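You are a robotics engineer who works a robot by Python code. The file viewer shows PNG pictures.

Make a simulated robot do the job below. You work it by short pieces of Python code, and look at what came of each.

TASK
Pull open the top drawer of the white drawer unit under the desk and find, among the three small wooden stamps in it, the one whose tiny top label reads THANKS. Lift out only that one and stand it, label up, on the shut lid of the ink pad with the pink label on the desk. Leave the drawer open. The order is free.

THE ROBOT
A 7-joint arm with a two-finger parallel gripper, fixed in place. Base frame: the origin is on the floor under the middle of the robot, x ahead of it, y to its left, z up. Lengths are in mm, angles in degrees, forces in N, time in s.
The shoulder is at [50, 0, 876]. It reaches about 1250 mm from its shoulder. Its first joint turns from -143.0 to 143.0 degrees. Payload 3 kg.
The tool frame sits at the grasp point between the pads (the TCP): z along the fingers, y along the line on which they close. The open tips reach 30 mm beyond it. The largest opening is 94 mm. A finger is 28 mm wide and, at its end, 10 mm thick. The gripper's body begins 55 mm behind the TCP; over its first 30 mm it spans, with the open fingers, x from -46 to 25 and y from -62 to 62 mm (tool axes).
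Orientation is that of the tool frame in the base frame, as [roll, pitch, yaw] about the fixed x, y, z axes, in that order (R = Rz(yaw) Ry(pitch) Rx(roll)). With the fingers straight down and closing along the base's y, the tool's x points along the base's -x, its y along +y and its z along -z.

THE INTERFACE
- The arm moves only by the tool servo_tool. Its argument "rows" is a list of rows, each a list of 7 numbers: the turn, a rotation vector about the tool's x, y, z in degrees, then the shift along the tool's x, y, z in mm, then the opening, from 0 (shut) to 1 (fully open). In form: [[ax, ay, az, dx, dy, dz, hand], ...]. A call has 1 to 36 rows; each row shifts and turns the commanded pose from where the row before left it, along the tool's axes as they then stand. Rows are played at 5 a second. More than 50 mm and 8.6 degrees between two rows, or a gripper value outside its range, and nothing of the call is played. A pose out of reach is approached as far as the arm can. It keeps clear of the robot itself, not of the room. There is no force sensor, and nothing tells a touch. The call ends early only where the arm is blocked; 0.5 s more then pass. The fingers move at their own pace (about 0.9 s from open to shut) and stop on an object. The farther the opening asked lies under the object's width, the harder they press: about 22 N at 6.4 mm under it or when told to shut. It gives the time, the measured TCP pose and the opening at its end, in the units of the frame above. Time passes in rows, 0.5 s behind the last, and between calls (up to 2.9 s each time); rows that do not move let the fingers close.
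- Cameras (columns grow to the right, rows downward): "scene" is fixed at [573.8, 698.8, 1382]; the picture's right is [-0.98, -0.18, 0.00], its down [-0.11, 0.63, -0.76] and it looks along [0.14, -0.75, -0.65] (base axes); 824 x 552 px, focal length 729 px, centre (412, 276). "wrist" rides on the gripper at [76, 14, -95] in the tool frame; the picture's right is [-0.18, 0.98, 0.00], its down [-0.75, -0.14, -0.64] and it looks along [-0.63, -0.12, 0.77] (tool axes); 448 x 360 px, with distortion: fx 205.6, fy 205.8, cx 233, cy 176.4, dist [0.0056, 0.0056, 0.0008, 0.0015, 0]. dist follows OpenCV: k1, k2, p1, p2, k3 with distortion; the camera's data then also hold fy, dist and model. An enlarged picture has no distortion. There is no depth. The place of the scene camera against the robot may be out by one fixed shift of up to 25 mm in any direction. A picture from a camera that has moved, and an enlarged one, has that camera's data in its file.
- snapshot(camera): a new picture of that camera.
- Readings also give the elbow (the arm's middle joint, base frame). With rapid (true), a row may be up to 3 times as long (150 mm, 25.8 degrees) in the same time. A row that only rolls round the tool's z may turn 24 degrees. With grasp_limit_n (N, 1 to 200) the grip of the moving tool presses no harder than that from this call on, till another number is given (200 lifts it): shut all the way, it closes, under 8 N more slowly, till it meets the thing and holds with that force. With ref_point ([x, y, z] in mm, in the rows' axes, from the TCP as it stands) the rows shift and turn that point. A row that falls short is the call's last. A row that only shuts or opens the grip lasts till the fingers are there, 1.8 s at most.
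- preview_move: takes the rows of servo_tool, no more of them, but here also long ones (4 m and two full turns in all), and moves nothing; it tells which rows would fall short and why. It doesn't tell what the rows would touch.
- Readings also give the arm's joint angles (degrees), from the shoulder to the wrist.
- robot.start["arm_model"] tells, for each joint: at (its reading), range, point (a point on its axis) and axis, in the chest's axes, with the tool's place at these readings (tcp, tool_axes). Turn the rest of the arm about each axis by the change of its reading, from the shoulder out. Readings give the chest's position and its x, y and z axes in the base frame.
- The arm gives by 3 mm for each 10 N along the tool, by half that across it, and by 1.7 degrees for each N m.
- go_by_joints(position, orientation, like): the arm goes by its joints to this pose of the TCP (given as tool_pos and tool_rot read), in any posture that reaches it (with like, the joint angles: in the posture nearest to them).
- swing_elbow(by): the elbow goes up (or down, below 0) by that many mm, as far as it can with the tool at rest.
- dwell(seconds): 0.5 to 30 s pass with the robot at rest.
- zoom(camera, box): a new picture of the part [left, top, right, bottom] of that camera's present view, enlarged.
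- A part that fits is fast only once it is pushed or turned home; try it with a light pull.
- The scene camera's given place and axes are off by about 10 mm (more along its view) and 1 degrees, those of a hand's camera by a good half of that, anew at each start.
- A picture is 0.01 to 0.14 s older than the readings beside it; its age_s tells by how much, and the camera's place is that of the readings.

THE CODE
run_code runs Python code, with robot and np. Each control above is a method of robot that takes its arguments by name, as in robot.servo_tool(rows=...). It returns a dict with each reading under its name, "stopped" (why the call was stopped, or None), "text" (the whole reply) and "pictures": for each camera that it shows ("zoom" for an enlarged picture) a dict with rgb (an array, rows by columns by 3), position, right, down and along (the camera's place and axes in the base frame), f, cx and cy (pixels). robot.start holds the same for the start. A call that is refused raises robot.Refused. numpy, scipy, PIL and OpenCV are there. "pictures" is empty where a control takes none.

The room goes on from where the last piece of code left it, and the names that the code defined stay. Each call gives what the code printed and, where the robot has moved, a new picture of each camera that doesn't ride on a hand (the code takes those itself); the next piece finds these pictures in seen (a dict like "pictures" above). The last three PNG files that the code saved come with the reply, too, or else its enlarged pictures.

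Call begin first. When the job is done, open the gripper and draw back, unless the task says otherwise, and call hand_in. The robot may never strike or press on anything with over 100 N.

Request:
begin()

```text
The code runs in /workdir/runs/start0.
time: 0.0
tool_pos: [549.5, -210.9, 1004.9]
tool_rot: [180.0, 0.0, -179.9]
grip_width: 93.9
joint angles: [21.7, 7.0, 1.4, 25.3, -3.1, 19.2, -21.1]
elbow: [353.8, -135.4, 1424.4]
chest position: [0.4, 0.5, 960.3]
chest axes: [[1.0, -0.0002, -0.0001], [0.0002, 1.0, 0.0], [0.0001, 0.0, 1.0]]
at 0 s; pictures: scene
```

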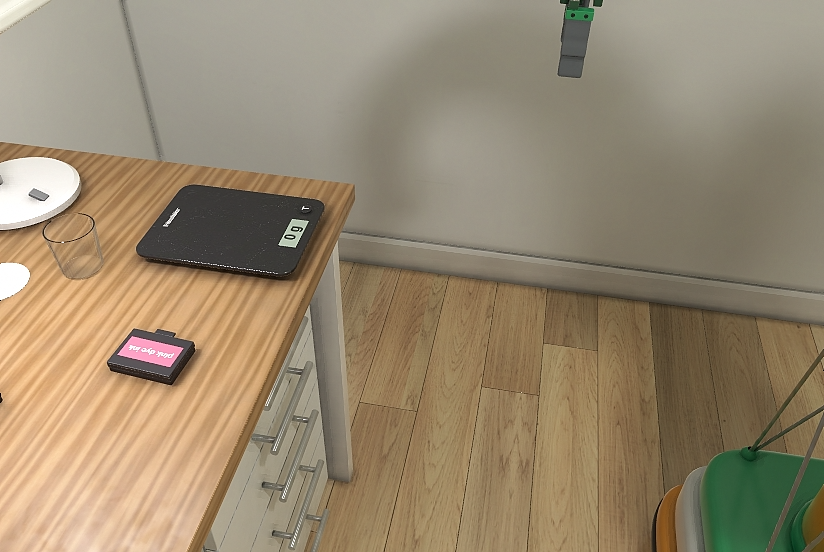

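```python
print(robot.start.keys())
for k,v in robot.start.items():
    if k!='pictures': print(k, v)
for k,v in robot.start['pictures'].items():
    print(k,{a:b for a,b in v.items() if a!='rgb'})
r=robot.snapshot(camera='wrist')
print(r['text'])
p=r['pictures']['wrist']
print({a:b for a,b in p.items() if a!='rgb'})
from PIL import Image
Image.fromarray(p['rgb']).resize((896,720),Image.LANCZOS).save('w.png')
```

```text
dict_keys(['stopped', 'text', 'time', 'tool_pos', 'tool_rot', 'grip_width', 'joint angles', 'elbow', 'chest position', 'chest axes', 'pictures', 'arm_model'])
stopped None
text time: 0.0
tool_pos: [549.5, -210.9, 1004.9]
tool_rot: [180.0, 0.0, -179.9]
grip_width: 93.9
joint angles: [21.7, 7.0, 1.4, 25.3, -3.1, 19.2, -21.1]
elbow: [353.8, -135.4, 1424.4]
chest position: [0.4, 0.5, 960.3]
chest axes: [[1.0, -0.0002, -0.0001], [0.0002, 1.0, 0.0], [0.0001, 0.0, 1.0]]
time 0.0
tool_pos [549.5, -210.9, 1004.9]
tool_rot [180.0, 0.0, -179.9]
grip_width 93.9
joint angles [21.7, 7.0, 1.4, 25.3, -3.1, 19.2, -21.1]
elbow [353.8, -135.4, 1424.4]
chest position [0.4, 0.5, 960.3]
chest axes [[1.0, -0.0002, -0.0001], [0.0002, 1.0, 0.0], [0.0001, 0.0, 1.0]]
arm_model {'at': [21.73, 7.02, 1.4, 25.32, -3.08, 19.22, -21.07], 'range': [[-141.0, 141.0], [-24.0, 37.0], [-36.0, 36.0], [-17.0, 37.0], [-164.0, 164.0], [-39.0, 39.0], [-172.0, 172.0]], 'point': [[49.9, 0.0, -84.8], [77.7, -11.1, 160.8], [131.5, -34.7, 313.5], [357.3, -136.6, 461.7], [421.8, -161.5, 418.0], [548.8, -210.5, 239.7], [548.9, -210.5, 179.7]], 'axis': [[0.0001, 0.0, -1.0], [1.1109, 2.7867, 0.0001], [1.7337, -0.6911, -0.7187], [1.5447, 3.6852, 0.1824], [0.7884, -0.304, -0.5348], [1.0795, 2.799, 0.0004], [0.0001, 0.0001, -1.0]], 'slides': [False, False, False, False, False, False, False], 'tcp': [548.9, -210.5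, 44.7], 'tool_axes': [[-1.0, 0.0003, -0.0001], [0.0003, 1.0, 0.0001], [0.0001, 0.0001, -1.0]]}
scene {'position': array([ 573.8,  698.8, 1382. ]), 'right': array([-0.9841, -0.1776,  0.    ]), 'down': array([-0.1146,  0.6348, -0.7641]), 'along': array([ 0.1357, -0.752 , -0.6451]), 'f': 729.2, 'cx': 412.0, 'cy': 276.0, 'age_s': 0.026}
wrist {'position': array([ 472. , -196.8, 1102.2]), 'right': array([ 1.854e-01,  9.826e-01, -1.000e-04]), 'down': array([ 0.7529, -0.142 ,  0.6426]), 'along': array([ 0.6315, -0.1192, -0.7662]), 'f': 205.6, 'cx': 233.0, 'cy': 176.4, 'fy': 205.8, 'dist': array([0.0056, 0.0056, 0.0008, 0.0015, 0.    ]), 'model': 'radial', 'age_s': 0.024}
taken
{'position': array([ 472. , -196.8, 1102.2]), 'right': array([ 1.854e-01,  9.826e-01, -1.000e-04]), 'down': array([ 0.7529, -0.142 ,  0.6426]), 'along': array([ 0.6315, -0.1192, -0.7662]), 'f': 205.6, 'cx': 233.0, 'cy': 176.4, 'fy': 205.8, 'dist': array([0.0056, 0.0056, 0.0008, 0.0015, 0.    ]), 'model': 'radial', 'age_s': 0.024}
at 0 s; pictures: w.png
```

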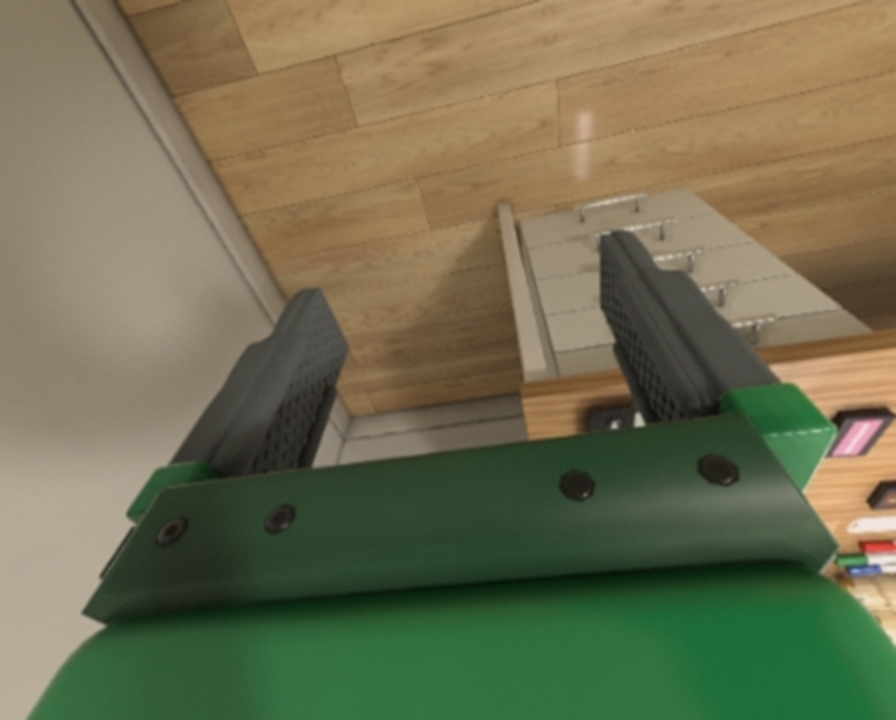

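```python
import cv2
from scipy.spatial.transform import Rotation as Rot
def Rm(rpy): return Rot.from_euler('xyz',rpy,degrees=True).as_matrix()
def ray(p,u,v):
    if 'dist' in p and p.get('dist') is not None:
        K=np.array([[p['f'],0,p['cx']],[0,p.get('fy',p['f']),p['cy']],[0,0,1]])
        xy=cv2.undistortPoints(np.array([[[u,v]]],float),K,np.array(p['dist'],float))[0,0]
    else:
        xy=[(u-p['cx'])/p['f'],(v-p['cy'])/p.get('fy',p['f'])]
    d=np.array(p['right'])*xy[0]+np.array(p['down'])*xy[1]+np.array(p['along'])
    return np.array(p['position'],float),d/np.linalg.norm(d)
def onz(p,u,v,z):
    o,d=ray(p,u,v); return o+d*(z-o[2])/d[2]
def onax(p,u,v,ax,val):
    o,d=ray(p,u,v); return o+d*(val-o[ax])/d[ax]
def proj(p,X):
    X=np.array(X,float)-p['position']
    c=np.array([X@p['right'],X@p['down'],X@p['along']])
    if 'dist' in p and p.get('dist') is not None:
        K=np.array([[p['f'],0,p['cx']],[0,p.get('fy',p['f']),p['cy']],[0,0,1]])
        return cv2.projectPoints(c[None],np.zeros(3),np.zeros(3),K,np.array(p['dist'],float))[0][0,0]
    return np.array([p['cx']+p['f']*c[0]/c[2],p['cy']+p.get('fy',p['f'])*c[1]/c[2]])
def tri(obs):
    A=np.zeros((3,3));b=np.zeros(3);rs=[]
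    for p,u,v in obs:
        o,d=ray(p,u,v);M=np.eye(3)-np.outer(d,d);A+=M;b+=M@o;rs.append((o,M))
    X=np.linalg.solve(A,b)
    return X,[round(float(np.linalg.norm(M@(X-o))),1) for o,M in rs]
def save(p,name,s=1):
    im=Image.fromarray(p['rgb'])
    if s!=1: im=im.resize((int(im.width*s),int(im.height*s)),Image.LANCZOS)
    im.save(name)
def zoom(cam,box,name=None):
    r=robot.zoom(camera=cam,box=box);p=r['pictures']['zoom']
    if name: save(p,name)
    return p
np.set_printoptions(precision=1,suppress=True)
S0=robot.start['pictures']['scene'];W0=p
z1=zoom('scene',[180,300,400,552],'z1.png')
z2=zoom('scene',[80,300,230,410],'z2.png')
print(z1['rgb'].shape,z2['rgb'].shape,{a:b for a,b in z1.items() if a!='rgb'})
print(tri([(S0,354,185),(W0,521/2,383/2)]))
print(tri([(S0,150,352),(W0,858/2,436/2)]))
```

```text
(552, 824, 3) (552, 824, 3) {'position': array([ 573.8,  698.8, 1382. ]), 'right': array([-1. , -0.2,  0. ]), 'down': array([-0.1,  0.6, -0.8]), 'along': array([ 0.1, -0.8, -0.6]), 'f': 1597.4, 'cx': 679.2, 'cy': -52.6, 'age_s': 0.026}
(array([ 817.7, -199. ,  768.3]), [11.3, 11.3])
(array([958.9, 192.6, 785. ]), [7.2, 7.2])
at 0 s; pictures: z1.png, z2.png
```

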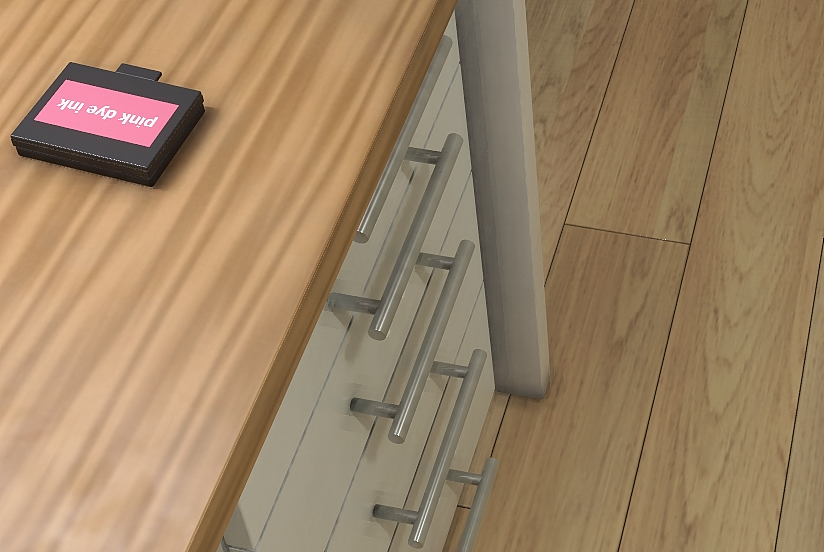

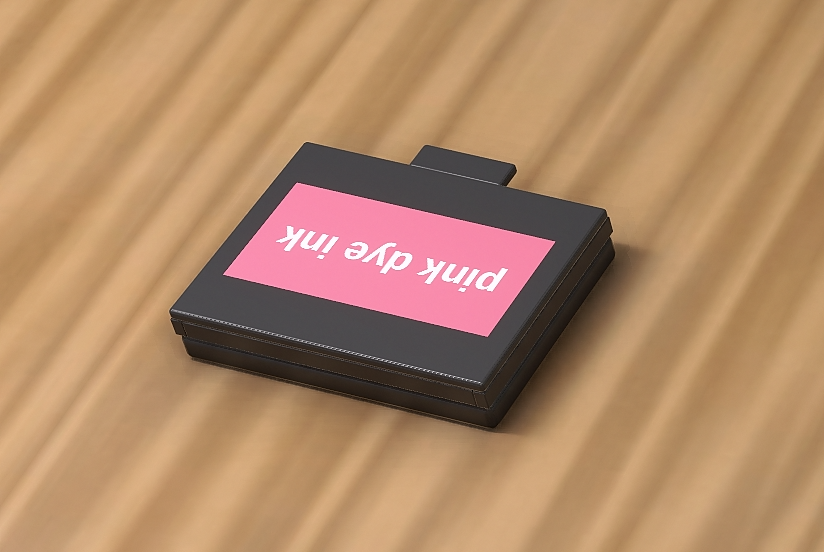

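```python
np.set_printoptions(precision=2,suppress=True)
cur={'pos':np.array(robot.start['tool_pos']),'R':Rm(robot.start['tool_rot']),'g':1.0}
def upd(r):
    cur['pos']=np.array(r['tool_pos'],float);cur['R']=Rm(r['tool_rot']);cur['w']=r['grip_width'];cur['q']=r['joint angles'];cur['r']=r
def show(r):
    print('t',r['time'],'pos',r['tool_pos'],'rot',r['tool_rot'],'w',r['grip_width'],'q',r['joint angles'],'elb',r['elbow'],'stopped',r['stopped'])
def mkrows(p0,R0,p1,R1,g,step=30,astep=6,ease=True):
    d=np.array(p1,float)-p0; rv=Rot.from_matrix(R0.T@R1).as_rotvec()
    n=max(1,int(np.ceil(max(np.linalg.norm(d)/step,np.degrees(np.linalg.norm(rv))/astep))))
    w=np.ones(n)
    if ease and n>=3: w=np.r_[0.4,np.ones(n-1),0.6,0.25]
    w=w/w.sum()
    rows=[];R=R0.copy()
    for k in w:
        rows.append([*np.degrees(rv*k),*(R.T@(d*k)),g]);R=R@Rot.from_rotvec(rv*k).as_matrix()
    return [[float(x) for x in r] for r in rows]
def move(pos=None,R=None,g=None,step=30,astep=6,pv=False,quiet=False,**kw):
    if g is None: g=cur['g']
    if pos is None: pos=cur['pos']
    if R is None: R=cur['R']
    rows=mkrows(cur['pos'],cur['R'],pos,R,g,step,astep)
    if pv:
        r=robot.preview_move(rows=mkrows(cur['pos'],cur['R'],pos,R,g,60,12,False));print(r['text']);return r
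    cur['g']=g
    for i in range(0,len(rows),36):
        r=robot.servo_tool(rows=rows[i:i+36],**kw);upd(r)
        if r['stopped']: break
    if not quiet: show(r)
    return r
def grip(g,n=1,**kw):
    cur['g']=g
    r=robot.servo_tool(rows=[[0,0,0,0,0,0,g]]*n,**kw);upd(r);show(r);return r
def snap(name=None,s=2):
    p=robot.snapshot(camera='wrist')['pictures']['wrist']
    if name: save(p,name,s)
    return p
Rdown=np.array([[-1,0,0],[0,1,0],[0,0,-1.]])
def Ry(a): return Rot.from_euler('y',a,degrees=True).as_matrix()
def Rz(a): return Rot.from_euler('z',a,degrees=True).as_matrix()
def Rx(a): return Rot.from_euler('x',a,degrees=True).as_matrix()
move([620,60,900],Ry(-15)@Rdown,pv=True)
r=move([620,60,900],Ry(-15)@Rdown)
print(r['text'],r['pictures'].keys())
W1=snap('w.png')
```

```text
every row is in reach
t 2.9 pos [620.9, 59.8, 899.8] rot [-179.9, 14.7, 179.7] w 93.9 q [-5.0, 8.6, -4.0, 29.6, 12.7, 7.1, -1.6] elb [412.1, 64.5, 1357.7] stopped None
time: 2.9
tool_pos: [620.9, 59.8, 899.8]
tool_rot: [-179.9, 14.7, 179.7]
grip_width: 93.9
joint angles: [-5.0, 8.6, -4.0, 29.6, 12.7, 7.1, -1.6]
elbow: [412.1, 64.5, 1357.7]
joints allow a turn about the tool's z of: [210.0, -220.0]
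chest position: [0.4, 0.5, 960.3]
chest axes: [[1.0, -0.0002, -0.0001], [0.0002, 1.0, 0.0], [0.0001, 0.0, 1.0]] dict_keys([])
at 3 s; pictures: scene, w.png
```

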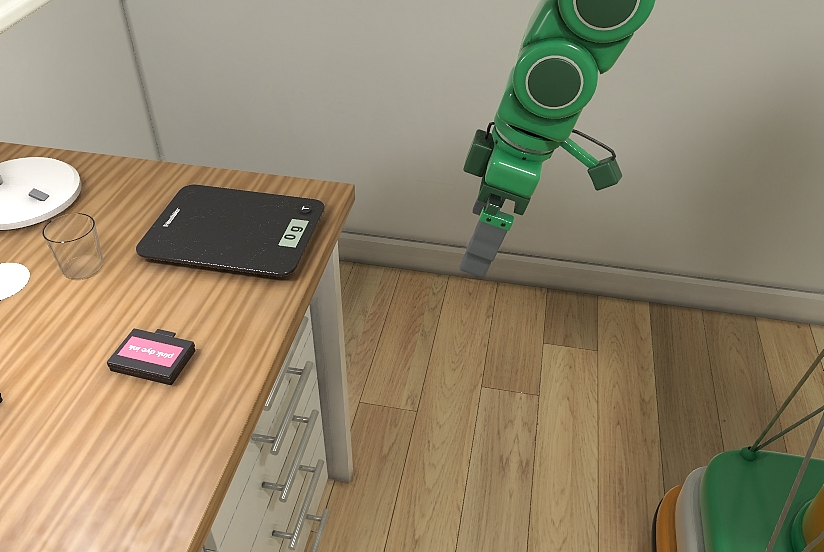

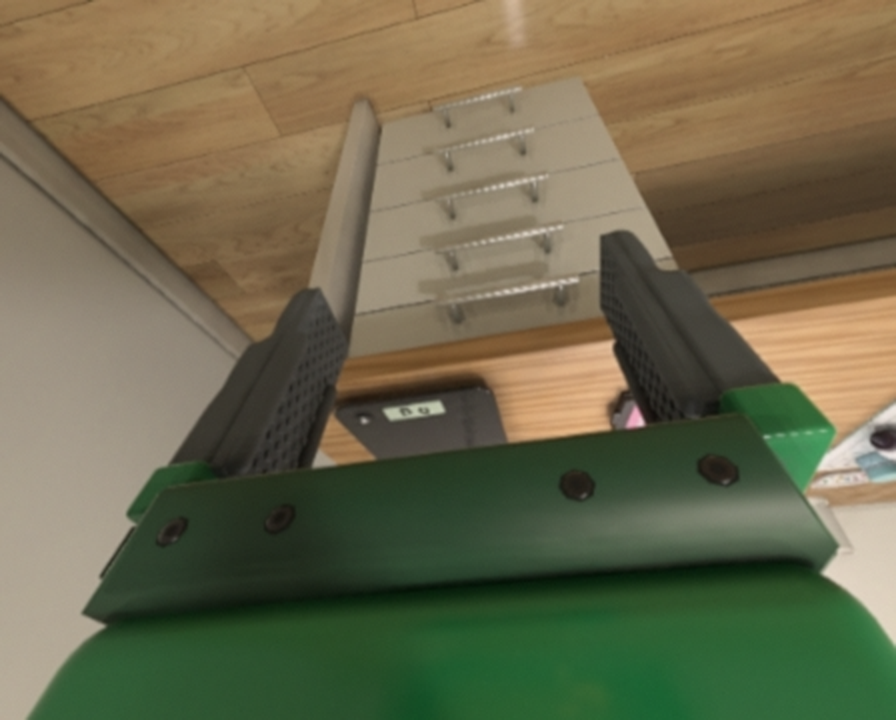

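```python
Z1=zoom('wrist',[160,90,340,220],'z1.png')
print(Z1['rgb'].shape,{a:b for a,b in Z1.items() if a!='rgb'})
S1=seen['scene']
ZS1=zoom('scene',[440,90,640,290],'z2.png')
r=move([640,110,680],Ry(-35)@Rdown)
W2=snap('w.png')
```

```text
(358, 448, 3) {'position': array([521.1,  76.1, 973.4]), 'right': array([0.18, 0.98, 0.05]), 'down': array([ 0.56, -0.14,  0.81]), 'along': array([ 0.8 , -0.12, -0.58]), 'f': 512.9, 'cx': 182.2, 'cy': 232.5, 'age_s': 0.048}
t 5.4 pos [639.7, 113.4, 681.2] rot [179.7, 35.2, -179.8] w 93.9 q [-14.8, 17.7, 0.7, 32.9, 12.8, -13.4, 0.8] elb [495.7, 112.4, 1145.5] stopped None
at 5 s; pictures: scene, z1.png, z2.png, w.png
```

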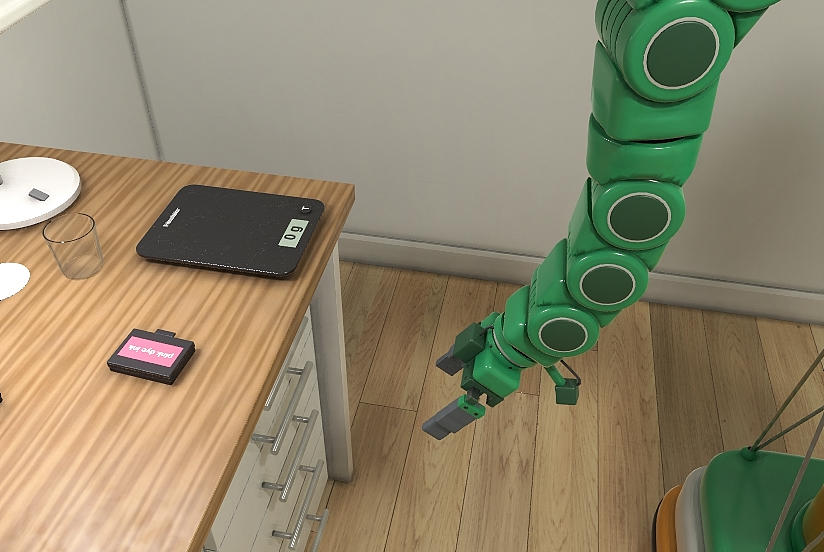

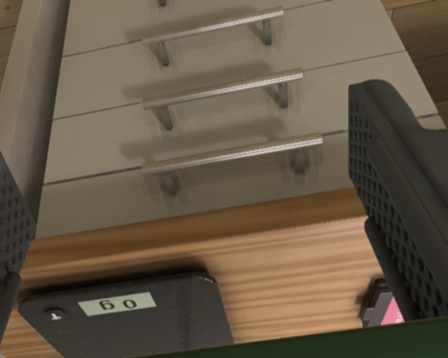

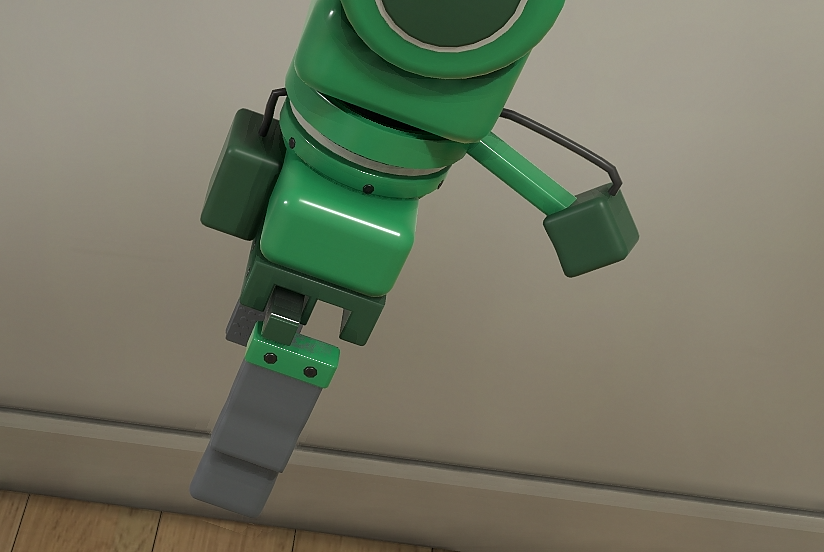

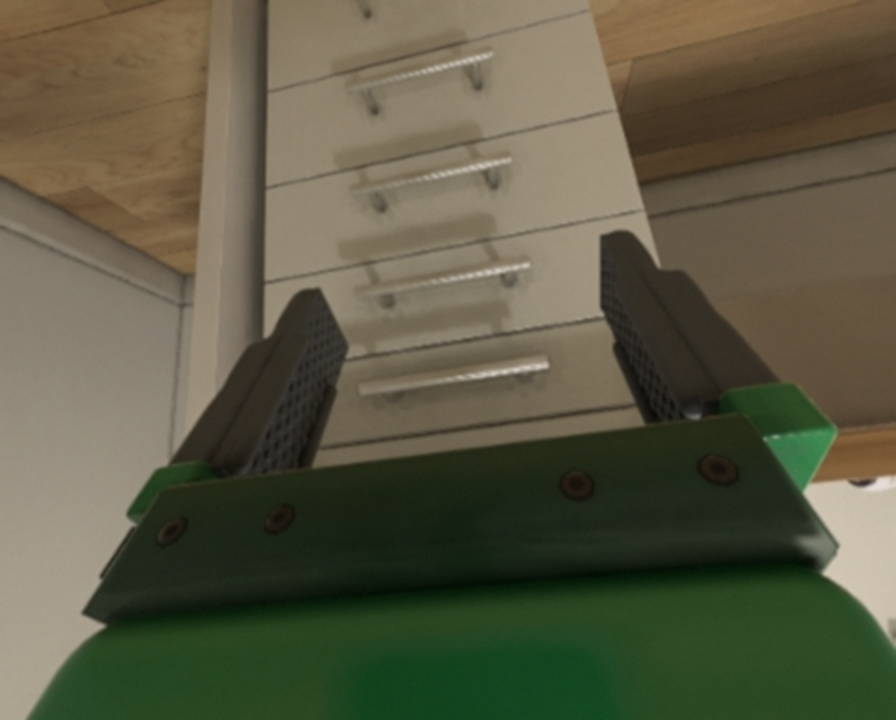

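```python
r=robot.dwell(seconds=0.5);upd(r);show(r)
Z2=zoom('wrist',[150,110,310,238],'z2.png')
save(Z2,'z2.png',2);save(Z1,'z1.png',2)
print({a:b for a,b in Z2.items() if a!='rgb'})
```

```text
t 5.9 pos [640.0, 113.2, 681.5] rot [179.7, 35.4, -180.0] w 93.9 q [-14.8, 17.7, 0.7, 32.9, 12.8, -13.4, 0.8] elb [495.7, 112.4, 1145.5] stopped None
{'position': array([520.6, 127.3, 713.9]), 'right': array([0.15, 0.98, 0.11]), 'down': array([ 0.24, -0.14,  0.96]), 'along': array([ 0.96, -0.11, -0.26]), 'f': 576.2, 'cx': 232.7, 'cy': 186.1, 'age_s': 0.047}
at 6 s; pictures: scene, z2.png, z1.png
```

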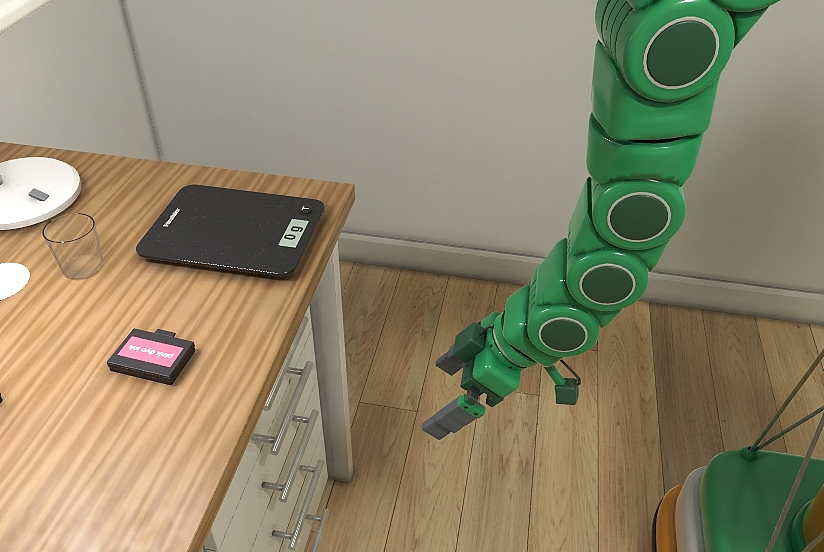

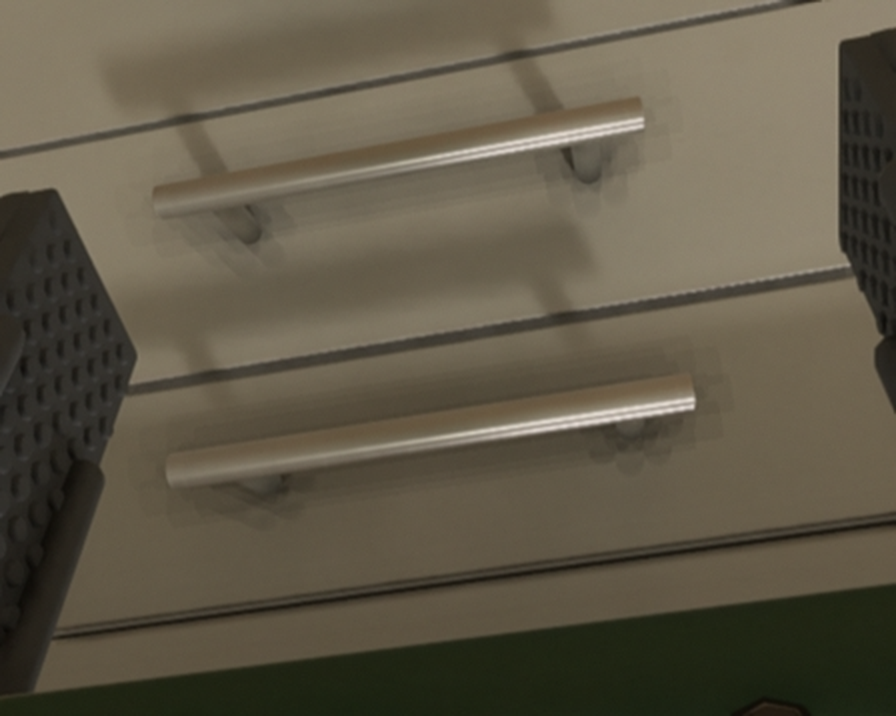

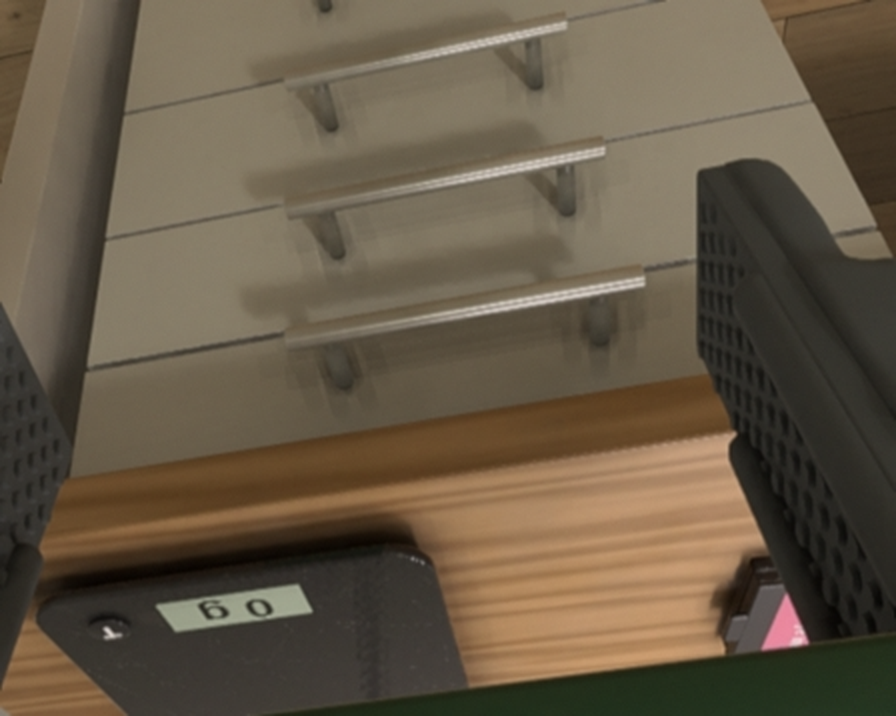

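```python
def T2(*a): return tri([(p,u/2,v/2) for p,u,v in a])
print('top L',T2((Z1,286,338),(Z2,168,470)))
print('top R',T2((Z1,643,277),(Z2,693,392)))
print('2 L',T2((Z1,286,208),(Z2,154,202)))
print('2 R',T2((Z1,604,148),(Z2,642,113)))
print('2 postL base',T2((Z1,337,251),(Z2,249,232)))
print('2 postR base',T2((Z1,568,207),(Z2,588,170)))
print('1 postL base',T2((Z1,343,381),(Z2,270,487)))
print('1 postR base',T2((Z1,599,336),(Z2,630,424)))
print('scene top R', tri([(z1,360,236),(Z2,693/2,392/2),(Z1,643/2,277/2)]))
print('scene top L', tri([(z1,446,40),(Z2,168/2,470/2),(Z1,286/2,338/2)]))
print('scene 2 R', tri([(z1,377,334),(Z2,642/2,113/2),(Z1,604/2,148/2)]))
```

```text
top L (array([875.81, -14.34, 635.9 ]), [1.2, 1.2])
top R (array([876.72, 155.76, 634.13]), [0.2, 0.2])
2 L (array([877.26, -15.12, 540.17]), [1.8, 1.8])
2 R (array([880.05, 155.14, 535.8 ]), [0.7, 0.7])
2 postL base (array([913.6 ,   6.06, 540.72]), [0.9, 0.9])
2 postR base (array([913.29, 135.2 , 538.27]), [0.9, 0.9])
1 postL base (array([910.56,   7.6 , 639.11]), [0.0, 0.0])
1 postR base (array([912.89, 135.74, 634.06]), [0.2, 0.2])
scene top R (array([861.22, 148.9 , 647.13]), [11.9, 10.7, 4.0])
scene top L (array([861.55, -14.92, 648.51]), [14.0, 11.0, 5.2])
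scene 2 R (array([861.49, 148.44, 555.19]), [10.6, 10.2, 4.2])
at 6 s; pictures: none, as the robot has not moved
```

```python
def xz_int(a,b):
    (o1,d1),(o2,d2)=ray(*a),ray(*b)
    t=np.linalg.solve(np.array([[d1[0],-d2[0]],[d1[2],-d2[2]]]),(o2-o1)[[0,2]])
    return o1+t[0]*d1,o2+t[1]*d2
print('top edge',xz_int((Z1,680/2,440/2),(W2,860/2,478/2)))
print('bottom edge',xz_int((Z1,660/2,381/2),(W2,860/2,428/2)))
print('top edge',xz_int((Z1,150/2,512/2),(W2,860/2,478/2)))
# horizontal poses
for sgn in (1,-1):
  for pitch in (0,20):
    z=np.array([np.cos(np.radians(pitch)),0,-np.sin(np.radians(pitch))]); x=np.array([0,sgn,0.]); y=np.cross(z,x)
    R=np.c_[x,y,z]
    print(sgn,pitch,Rot.from_matrix(R).as_euler('xyz',degrees=True))
    rows=mkrows(cur['pos'],cur['R'],[740,71,635],R,1,1000,12,False)
    rows+=mkrows(np.array([740,71,635.]),R,[877,71,635],R,1,60,12,False)
    rows+=mkrows(np.array([877,71,635.]),R,[500,71,635],R,1,40,12,False)
    print(len(rows),robot.preview_move(rows=rows)['text'])
```

```text
top edge (array([844.92, 145.39, 749.56]), array([844.92, 341.73, 749.56]))
bottom edge (array([848.38, 144.86, 717.91]), array([848.38, 354.78, 717.91]))
top edge (array([842.34, -60.1 , 749.27]), array([842.34, 340.02, 749.27]))
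1 0 [90.  0. 90.]
22 every row is in reach
1 20 [110.   0.  90.]
21 would fall short: row 20, 21 (row 20: joint 3, 4 at its end (1 is at the shoulder); short by 30.0 mm and 0.0 degrees; no clear posture reaches the last pose from here; it does with the tool turned by [4.0, -11.0, 10.0] degrees about the base axes)
-1 0 [-90.   0. -90.]
22 every row is in reach
-1 20 [-110.    0.  -90.]
21 would fall short: row 20, 21 (row 20: joint 3, 4 at its end (1 is at the shoulder); short by 30.0 mm and 0.0 degrees; no clear posture reaches the last pose from here; it does with the tool turned by [0.0, -15.0, 0.0] degrees about the base axes)
at 6 s; pictures: scene
```

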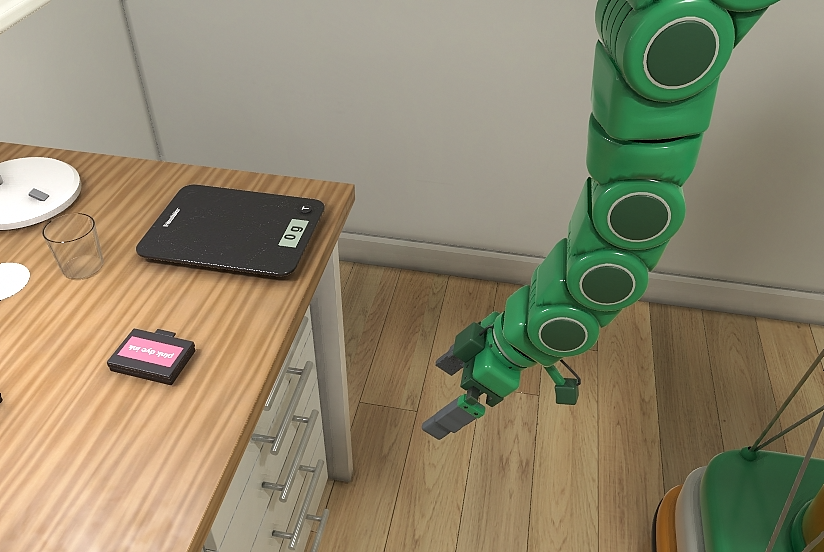

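```python
Rh=np.c_[[0,-1,0],[0,0,-1],[1,0,0]].astype(float)
print(np.linalg.det(Rh))
r=move([740,71,635],Rh,g=0.6)
r=move([790,71,635],Rh,g=0.6,step=20)
W3=snap('w.png')
Z3=zoom('wrist',[120,60,360,252]);save(Z3,'z1.png',2)
```

```text
1.0
t 10.2 pos [739.9, 67.5, 635.9] rot [-90.0, -0.1, -90.3] w 55.9 q [6.8, 29.4, -23.2, 27.7, 41.3, -34.7, -76.1] elb [489.9, 134.5, 897.4] stopped None
t 11.6 pos [790.6, 72.9, 633.6] rot [-89.9, 0.1, -89.9] w 55.9 q [11.8, 29.8, -22.2, 25.1, 32.8, -32.8, -84.2] elb [514.8, 95.7, 898.1] stopped None
at 12 s; pictures: scene, w.png, z1.png
```

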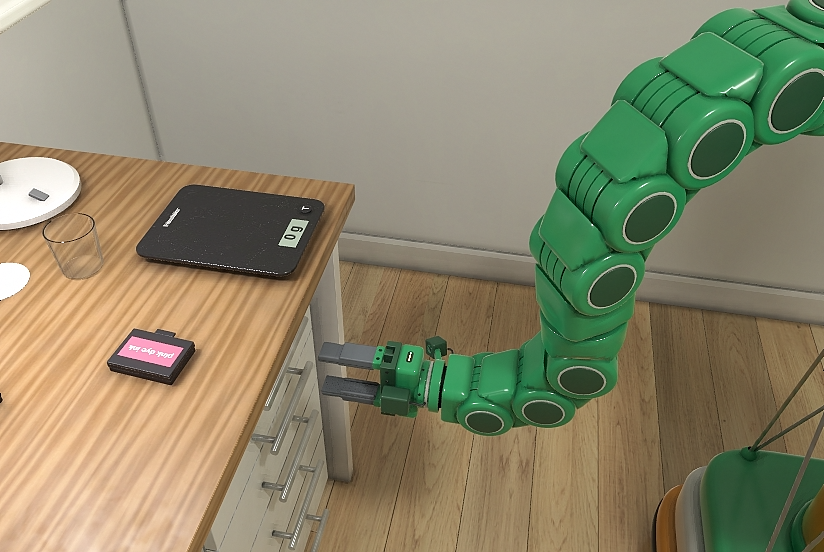

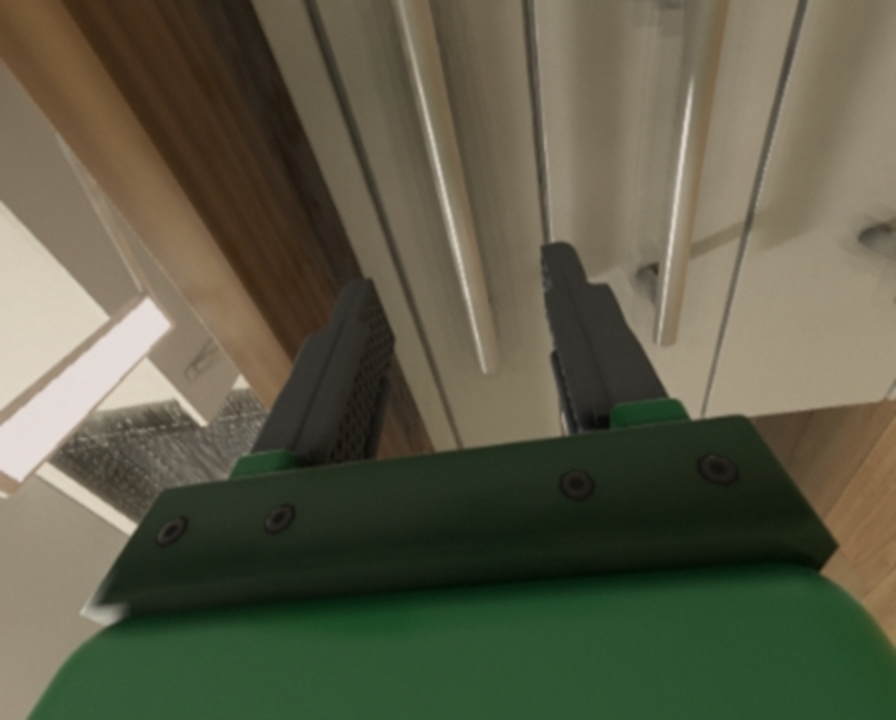

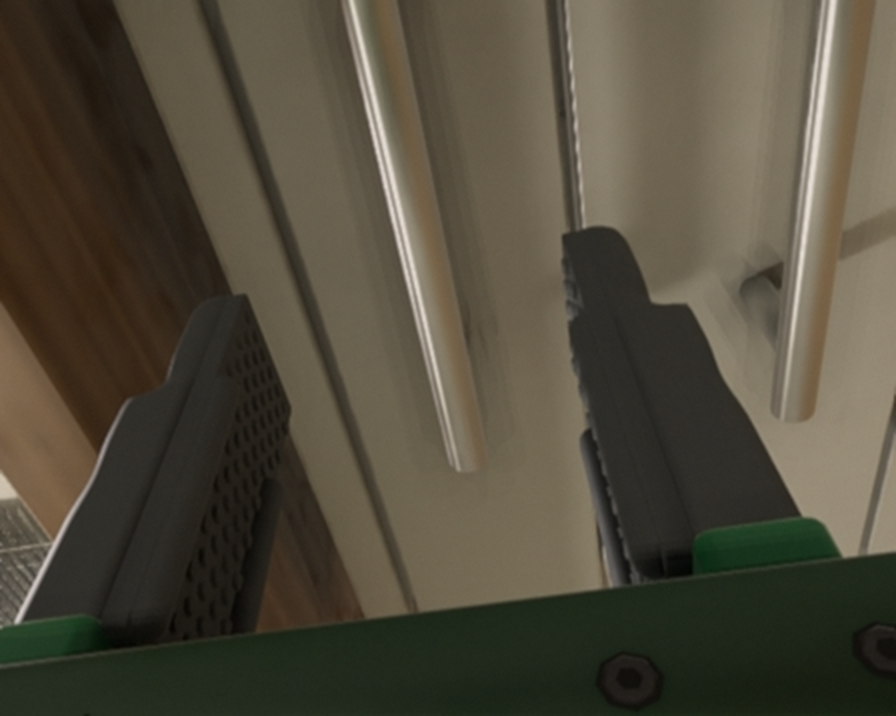

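```python
print('top R',T2((Z1,643,277),(Z2,693,392),(Z3,466,466)))
print('2 R',T2((Z1,604,148),(Z2,642,113),(Z3,793,416)))
print(onax(Z3,375/2,20/2,0,877),onax(Z3,466/2,466/2,0,877))
S3=seen['scene'];P3=(cur['pos'].copy(),cur['R'].copy(),cur['w'])
ZS3=zoom('scene',[270,300,450,420],'z2.png')
```

```text
top R (array([871.25, 155.68, 636.77]), [2.0, 1.6, 1.6])
2 R (array([873.67, 155.14, 539.7 ]), [2.6, 1.5, 2.4])
[877.    31.72 637.15] [877.   163.16 637.54]
at 12 s; pictures: z2.png
```

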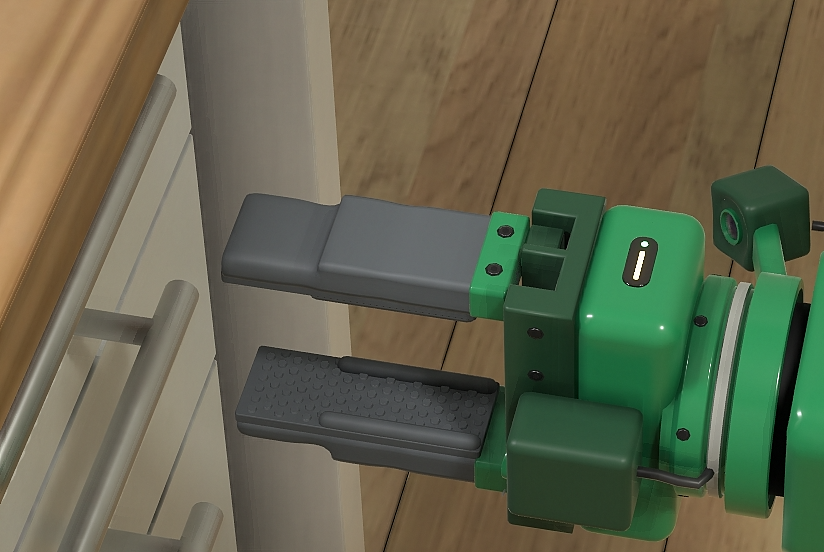

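```python
r=move([860,71,637],Rh,g=0.5,step=15)
W4=snap('w.png')
ZS4=zoom('scene',[240,300,420,420],'z2.png')
```

```text
t 13.3 pos [859.5, 71.8, 636.3] rot [-90.2, 0.1, -90.0] w 47.1 q [14.7, 30.7, -19.4, 21.5, 23.9, -29.4, -92.2] elb [544.1, 60.0, 899.0] stopped None
at 13 s; pictures: scene, w.png, z2.png
```

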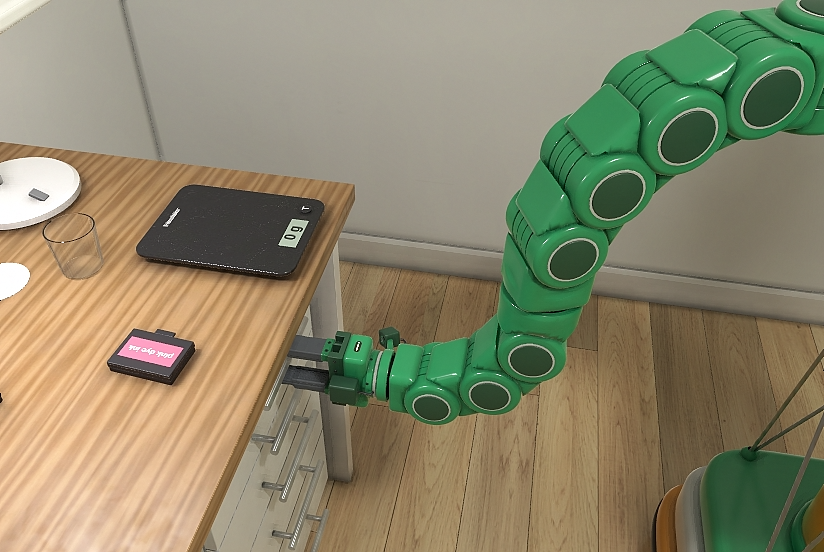

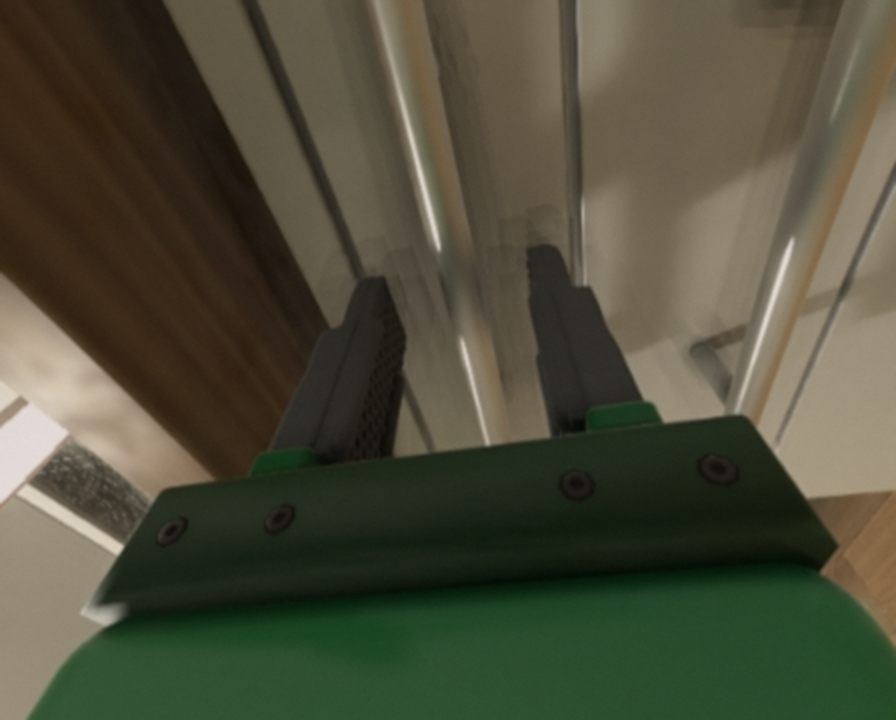

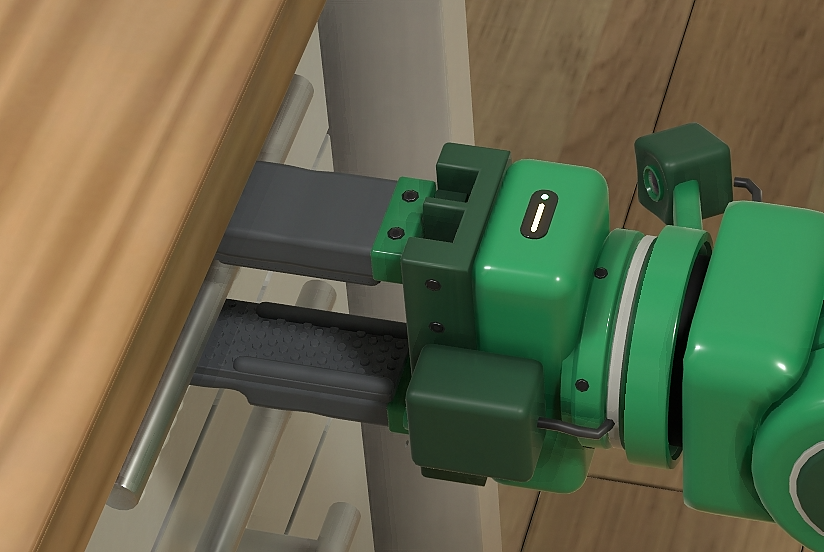

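```python
r=robot.servo_tool(rows=[[0,0,0,0,0,4,0.5],[0,0,0,0,0,0,0.5]]);upd(r);show(r)
grip(0.0,2)
W5=snap('w.png')
r=robot.servo_tool(rows=[[0,0,0,0,0,-d,0] for d in (2,4,6,7,7,7,5,2)]);upd(r);show(r)
ZS5=zoom('scene',[240,300,420,420],'z2.png')
```

```text
t 13.8 pos [862.7, 71.0, 636.9] rot [-90.3, 0.1, -90.0] w 47.1 q [14.8, 30.7, -19.2, 21.3, 23.4, -29.1, -92.5] elb [549.9, 58.7, 899.6] stopped None
t 15.2 pos [861.7, 71.8, 634.1] rot [-90.6, -0.1, -89.9] w 11.5 q [14.8, 30.8, -19.1, 21.2, 23.3, -29.0, -92.6] elb [548.0, 59.6, 897.7] stopped None
t 17.0 pos [825.9, 71.3, 633.2] rot [-90.6, 0.0, -89.6] w 11.5 q [13.0, 30.1, -20.3, 23.5, 27.2, -31.0, -88.2] elb [530.9, 78.4, 902.8] stopped None
at 17 s; pictures: scene, w.png, z2.png
```

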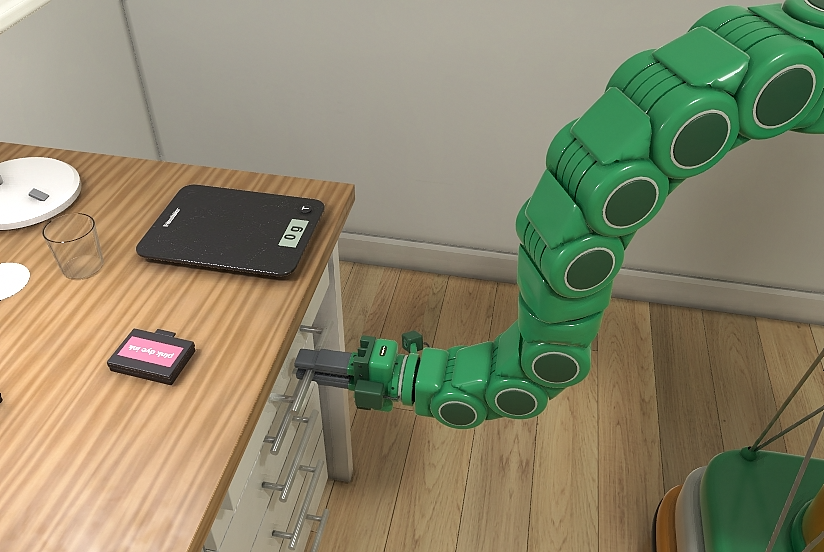

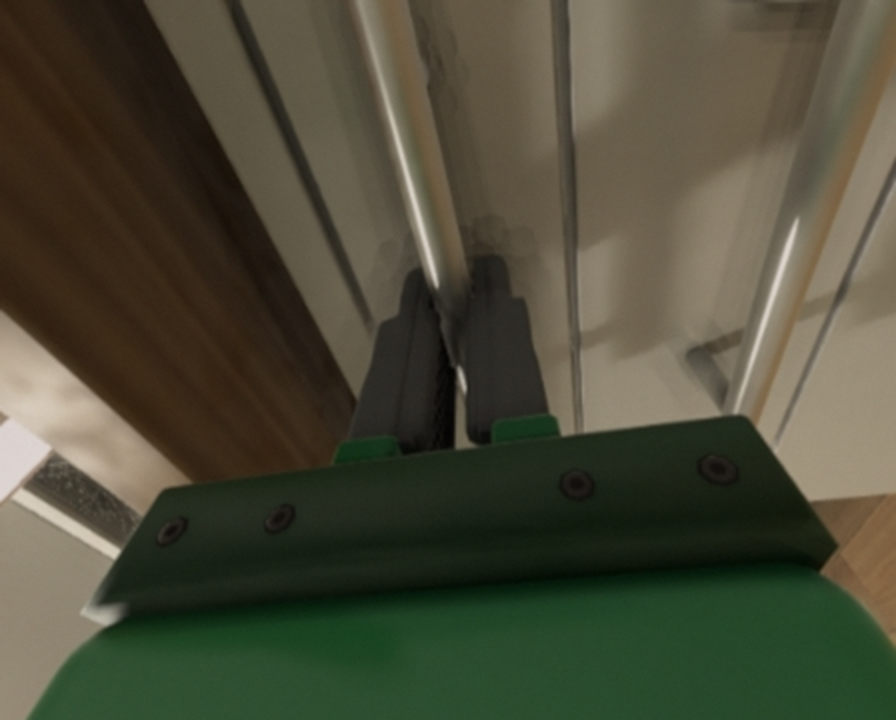

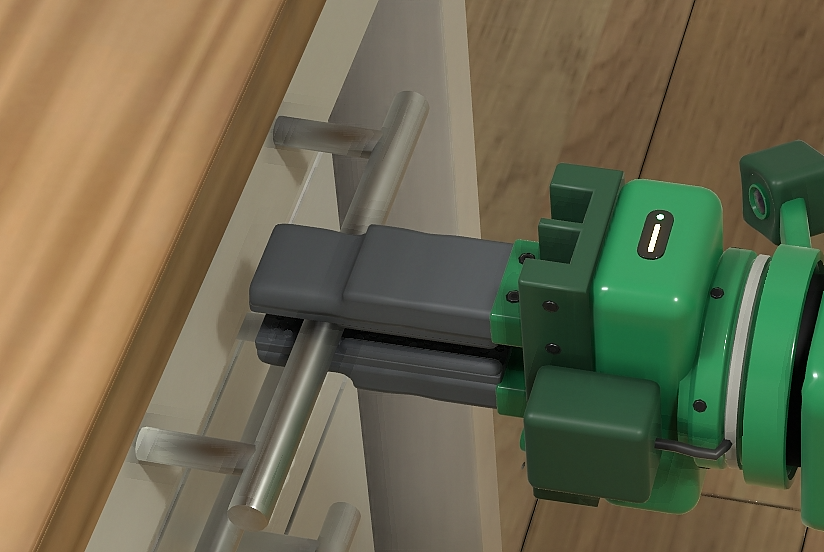

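```python
rows=[[0,0,0,0,2.0,-3,0]]+[[0,0,0,0,0,-d,0] for d in [6]+[10]*12+[7,4]]
r=robot.servo_tool(rows=rows);upd(r);show(r)
ZS5=zoom('scene',[230,260,500,440],'z2.png')
```

```text
t 20.4 pos [684.1, 71.2, 633.1] rot [-90.6, 0.0, -89.6] w 11.5 q [3.7, 29.8, -28.0, 29.7, 54.9, -35.4, -66.7] elb [438.6, 175.4, 885.9] stopped None
at 20 s; pictures: scene, z2.png
```

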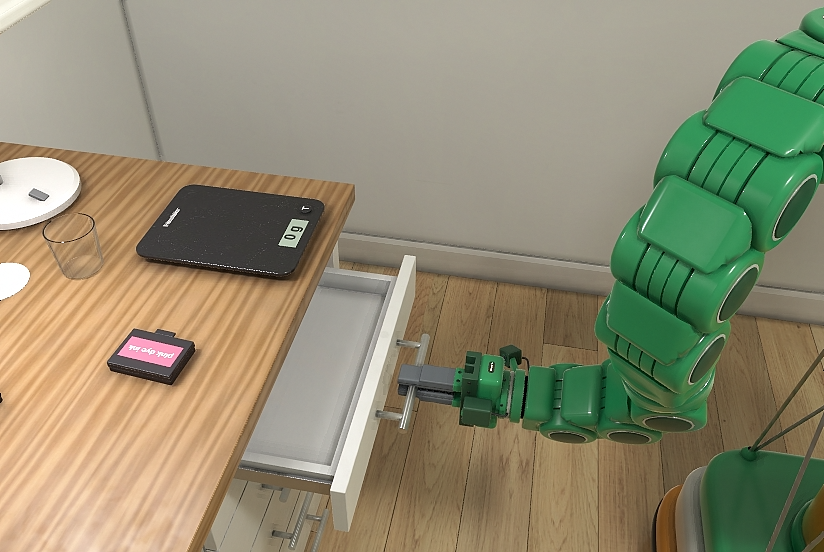

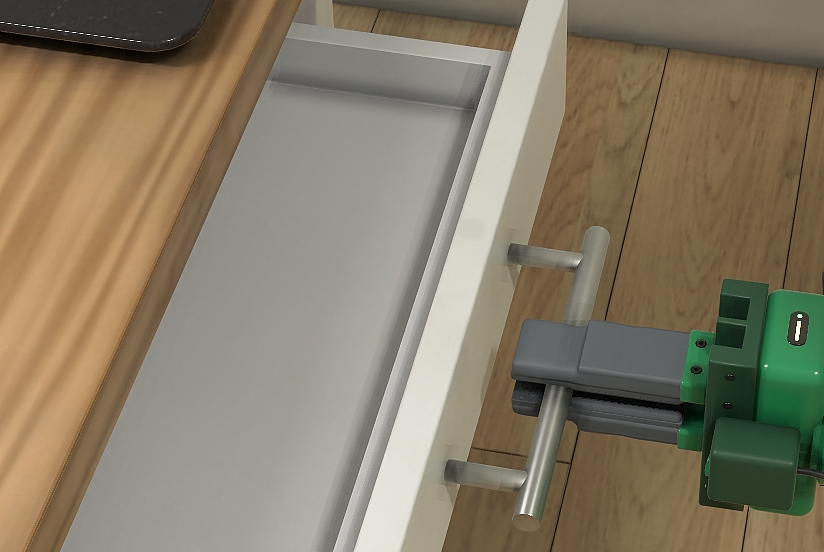

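```python
print(robot.preview_move(rows=[[0,0,0,0,0,-20,0]]*12)['text'])
rows=[[0,0,0,0,0,-d,0] for d in [3,6]+[8]*8+[5,2]]
r=robot.servo_tool(rows=rows);upd(r);show(r)
ZS5=zoom('scene',[230,260,500,440],'z2.png')
```

```text
every row is in reach
t 23.1 pos [605.7, 70.5, 634.0] rot [-90.5, 0.0, -89.6] w 11.5 q [-7.0, 31.6, -29.6, 32.2, 73.4, -36.0, -52.6] elb [368.1, 234.2, 851.4] stopped None
at 23 s; pictures: scene, z2.png
```

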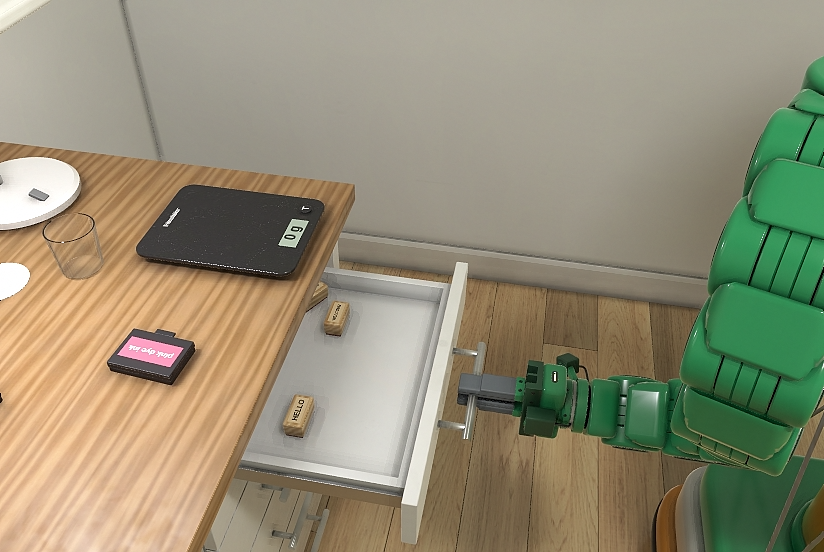

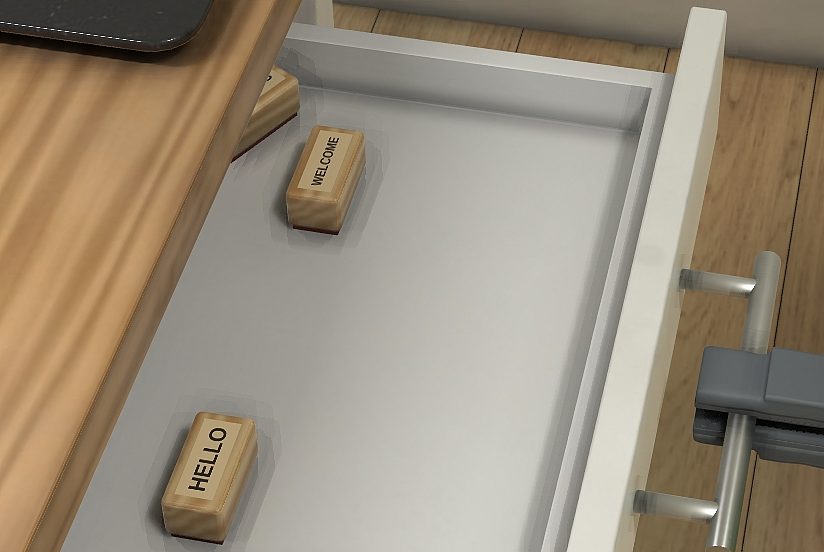

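```python
for i in range(3):
    x0=cur['pos'][0]
    r=robot.servo_tool(rows=[[0,0,0,0,0,-d,0] for d in [3,5,6,6,3,2]]);upd(r);show(r)
    if x0-cur['pos'][0]<21 or r['stopped']: break
ZS5=zoom('scene',[290,260,560,440],'z2.png')
```

```text
t 24.7 pos [577.9, 70.4, 633.8] rot [-90.6, 0.0, -89.7] w 11.5 q [-10.7, 32.4, -30.4, 32.7, 80.0, -35.7, -48.1] elb [338.1, 250.3, 836.8] stopped None
t 26.2 pos [553.2, 70.7, 634.0] rot [-90.6, 0.0, -89.6] w 11.5 q [-15.1, 33.3, -30.0, 33.3, 85.0, -35.6, -43.9] elb [311.1, 262.9, 825.5] stopped None
t 27.9 pos [529.3, 70.2, 633.5] rot [-90.7, 0.0, -89.6] w 11.5 q [-19.4, 34.2, -29.5, 33.6, 89.9, -35.3, -40.2] elb [284.5, 279.7, 810.1] stopped None
at 28 s; pictures: scene, z2.png
```

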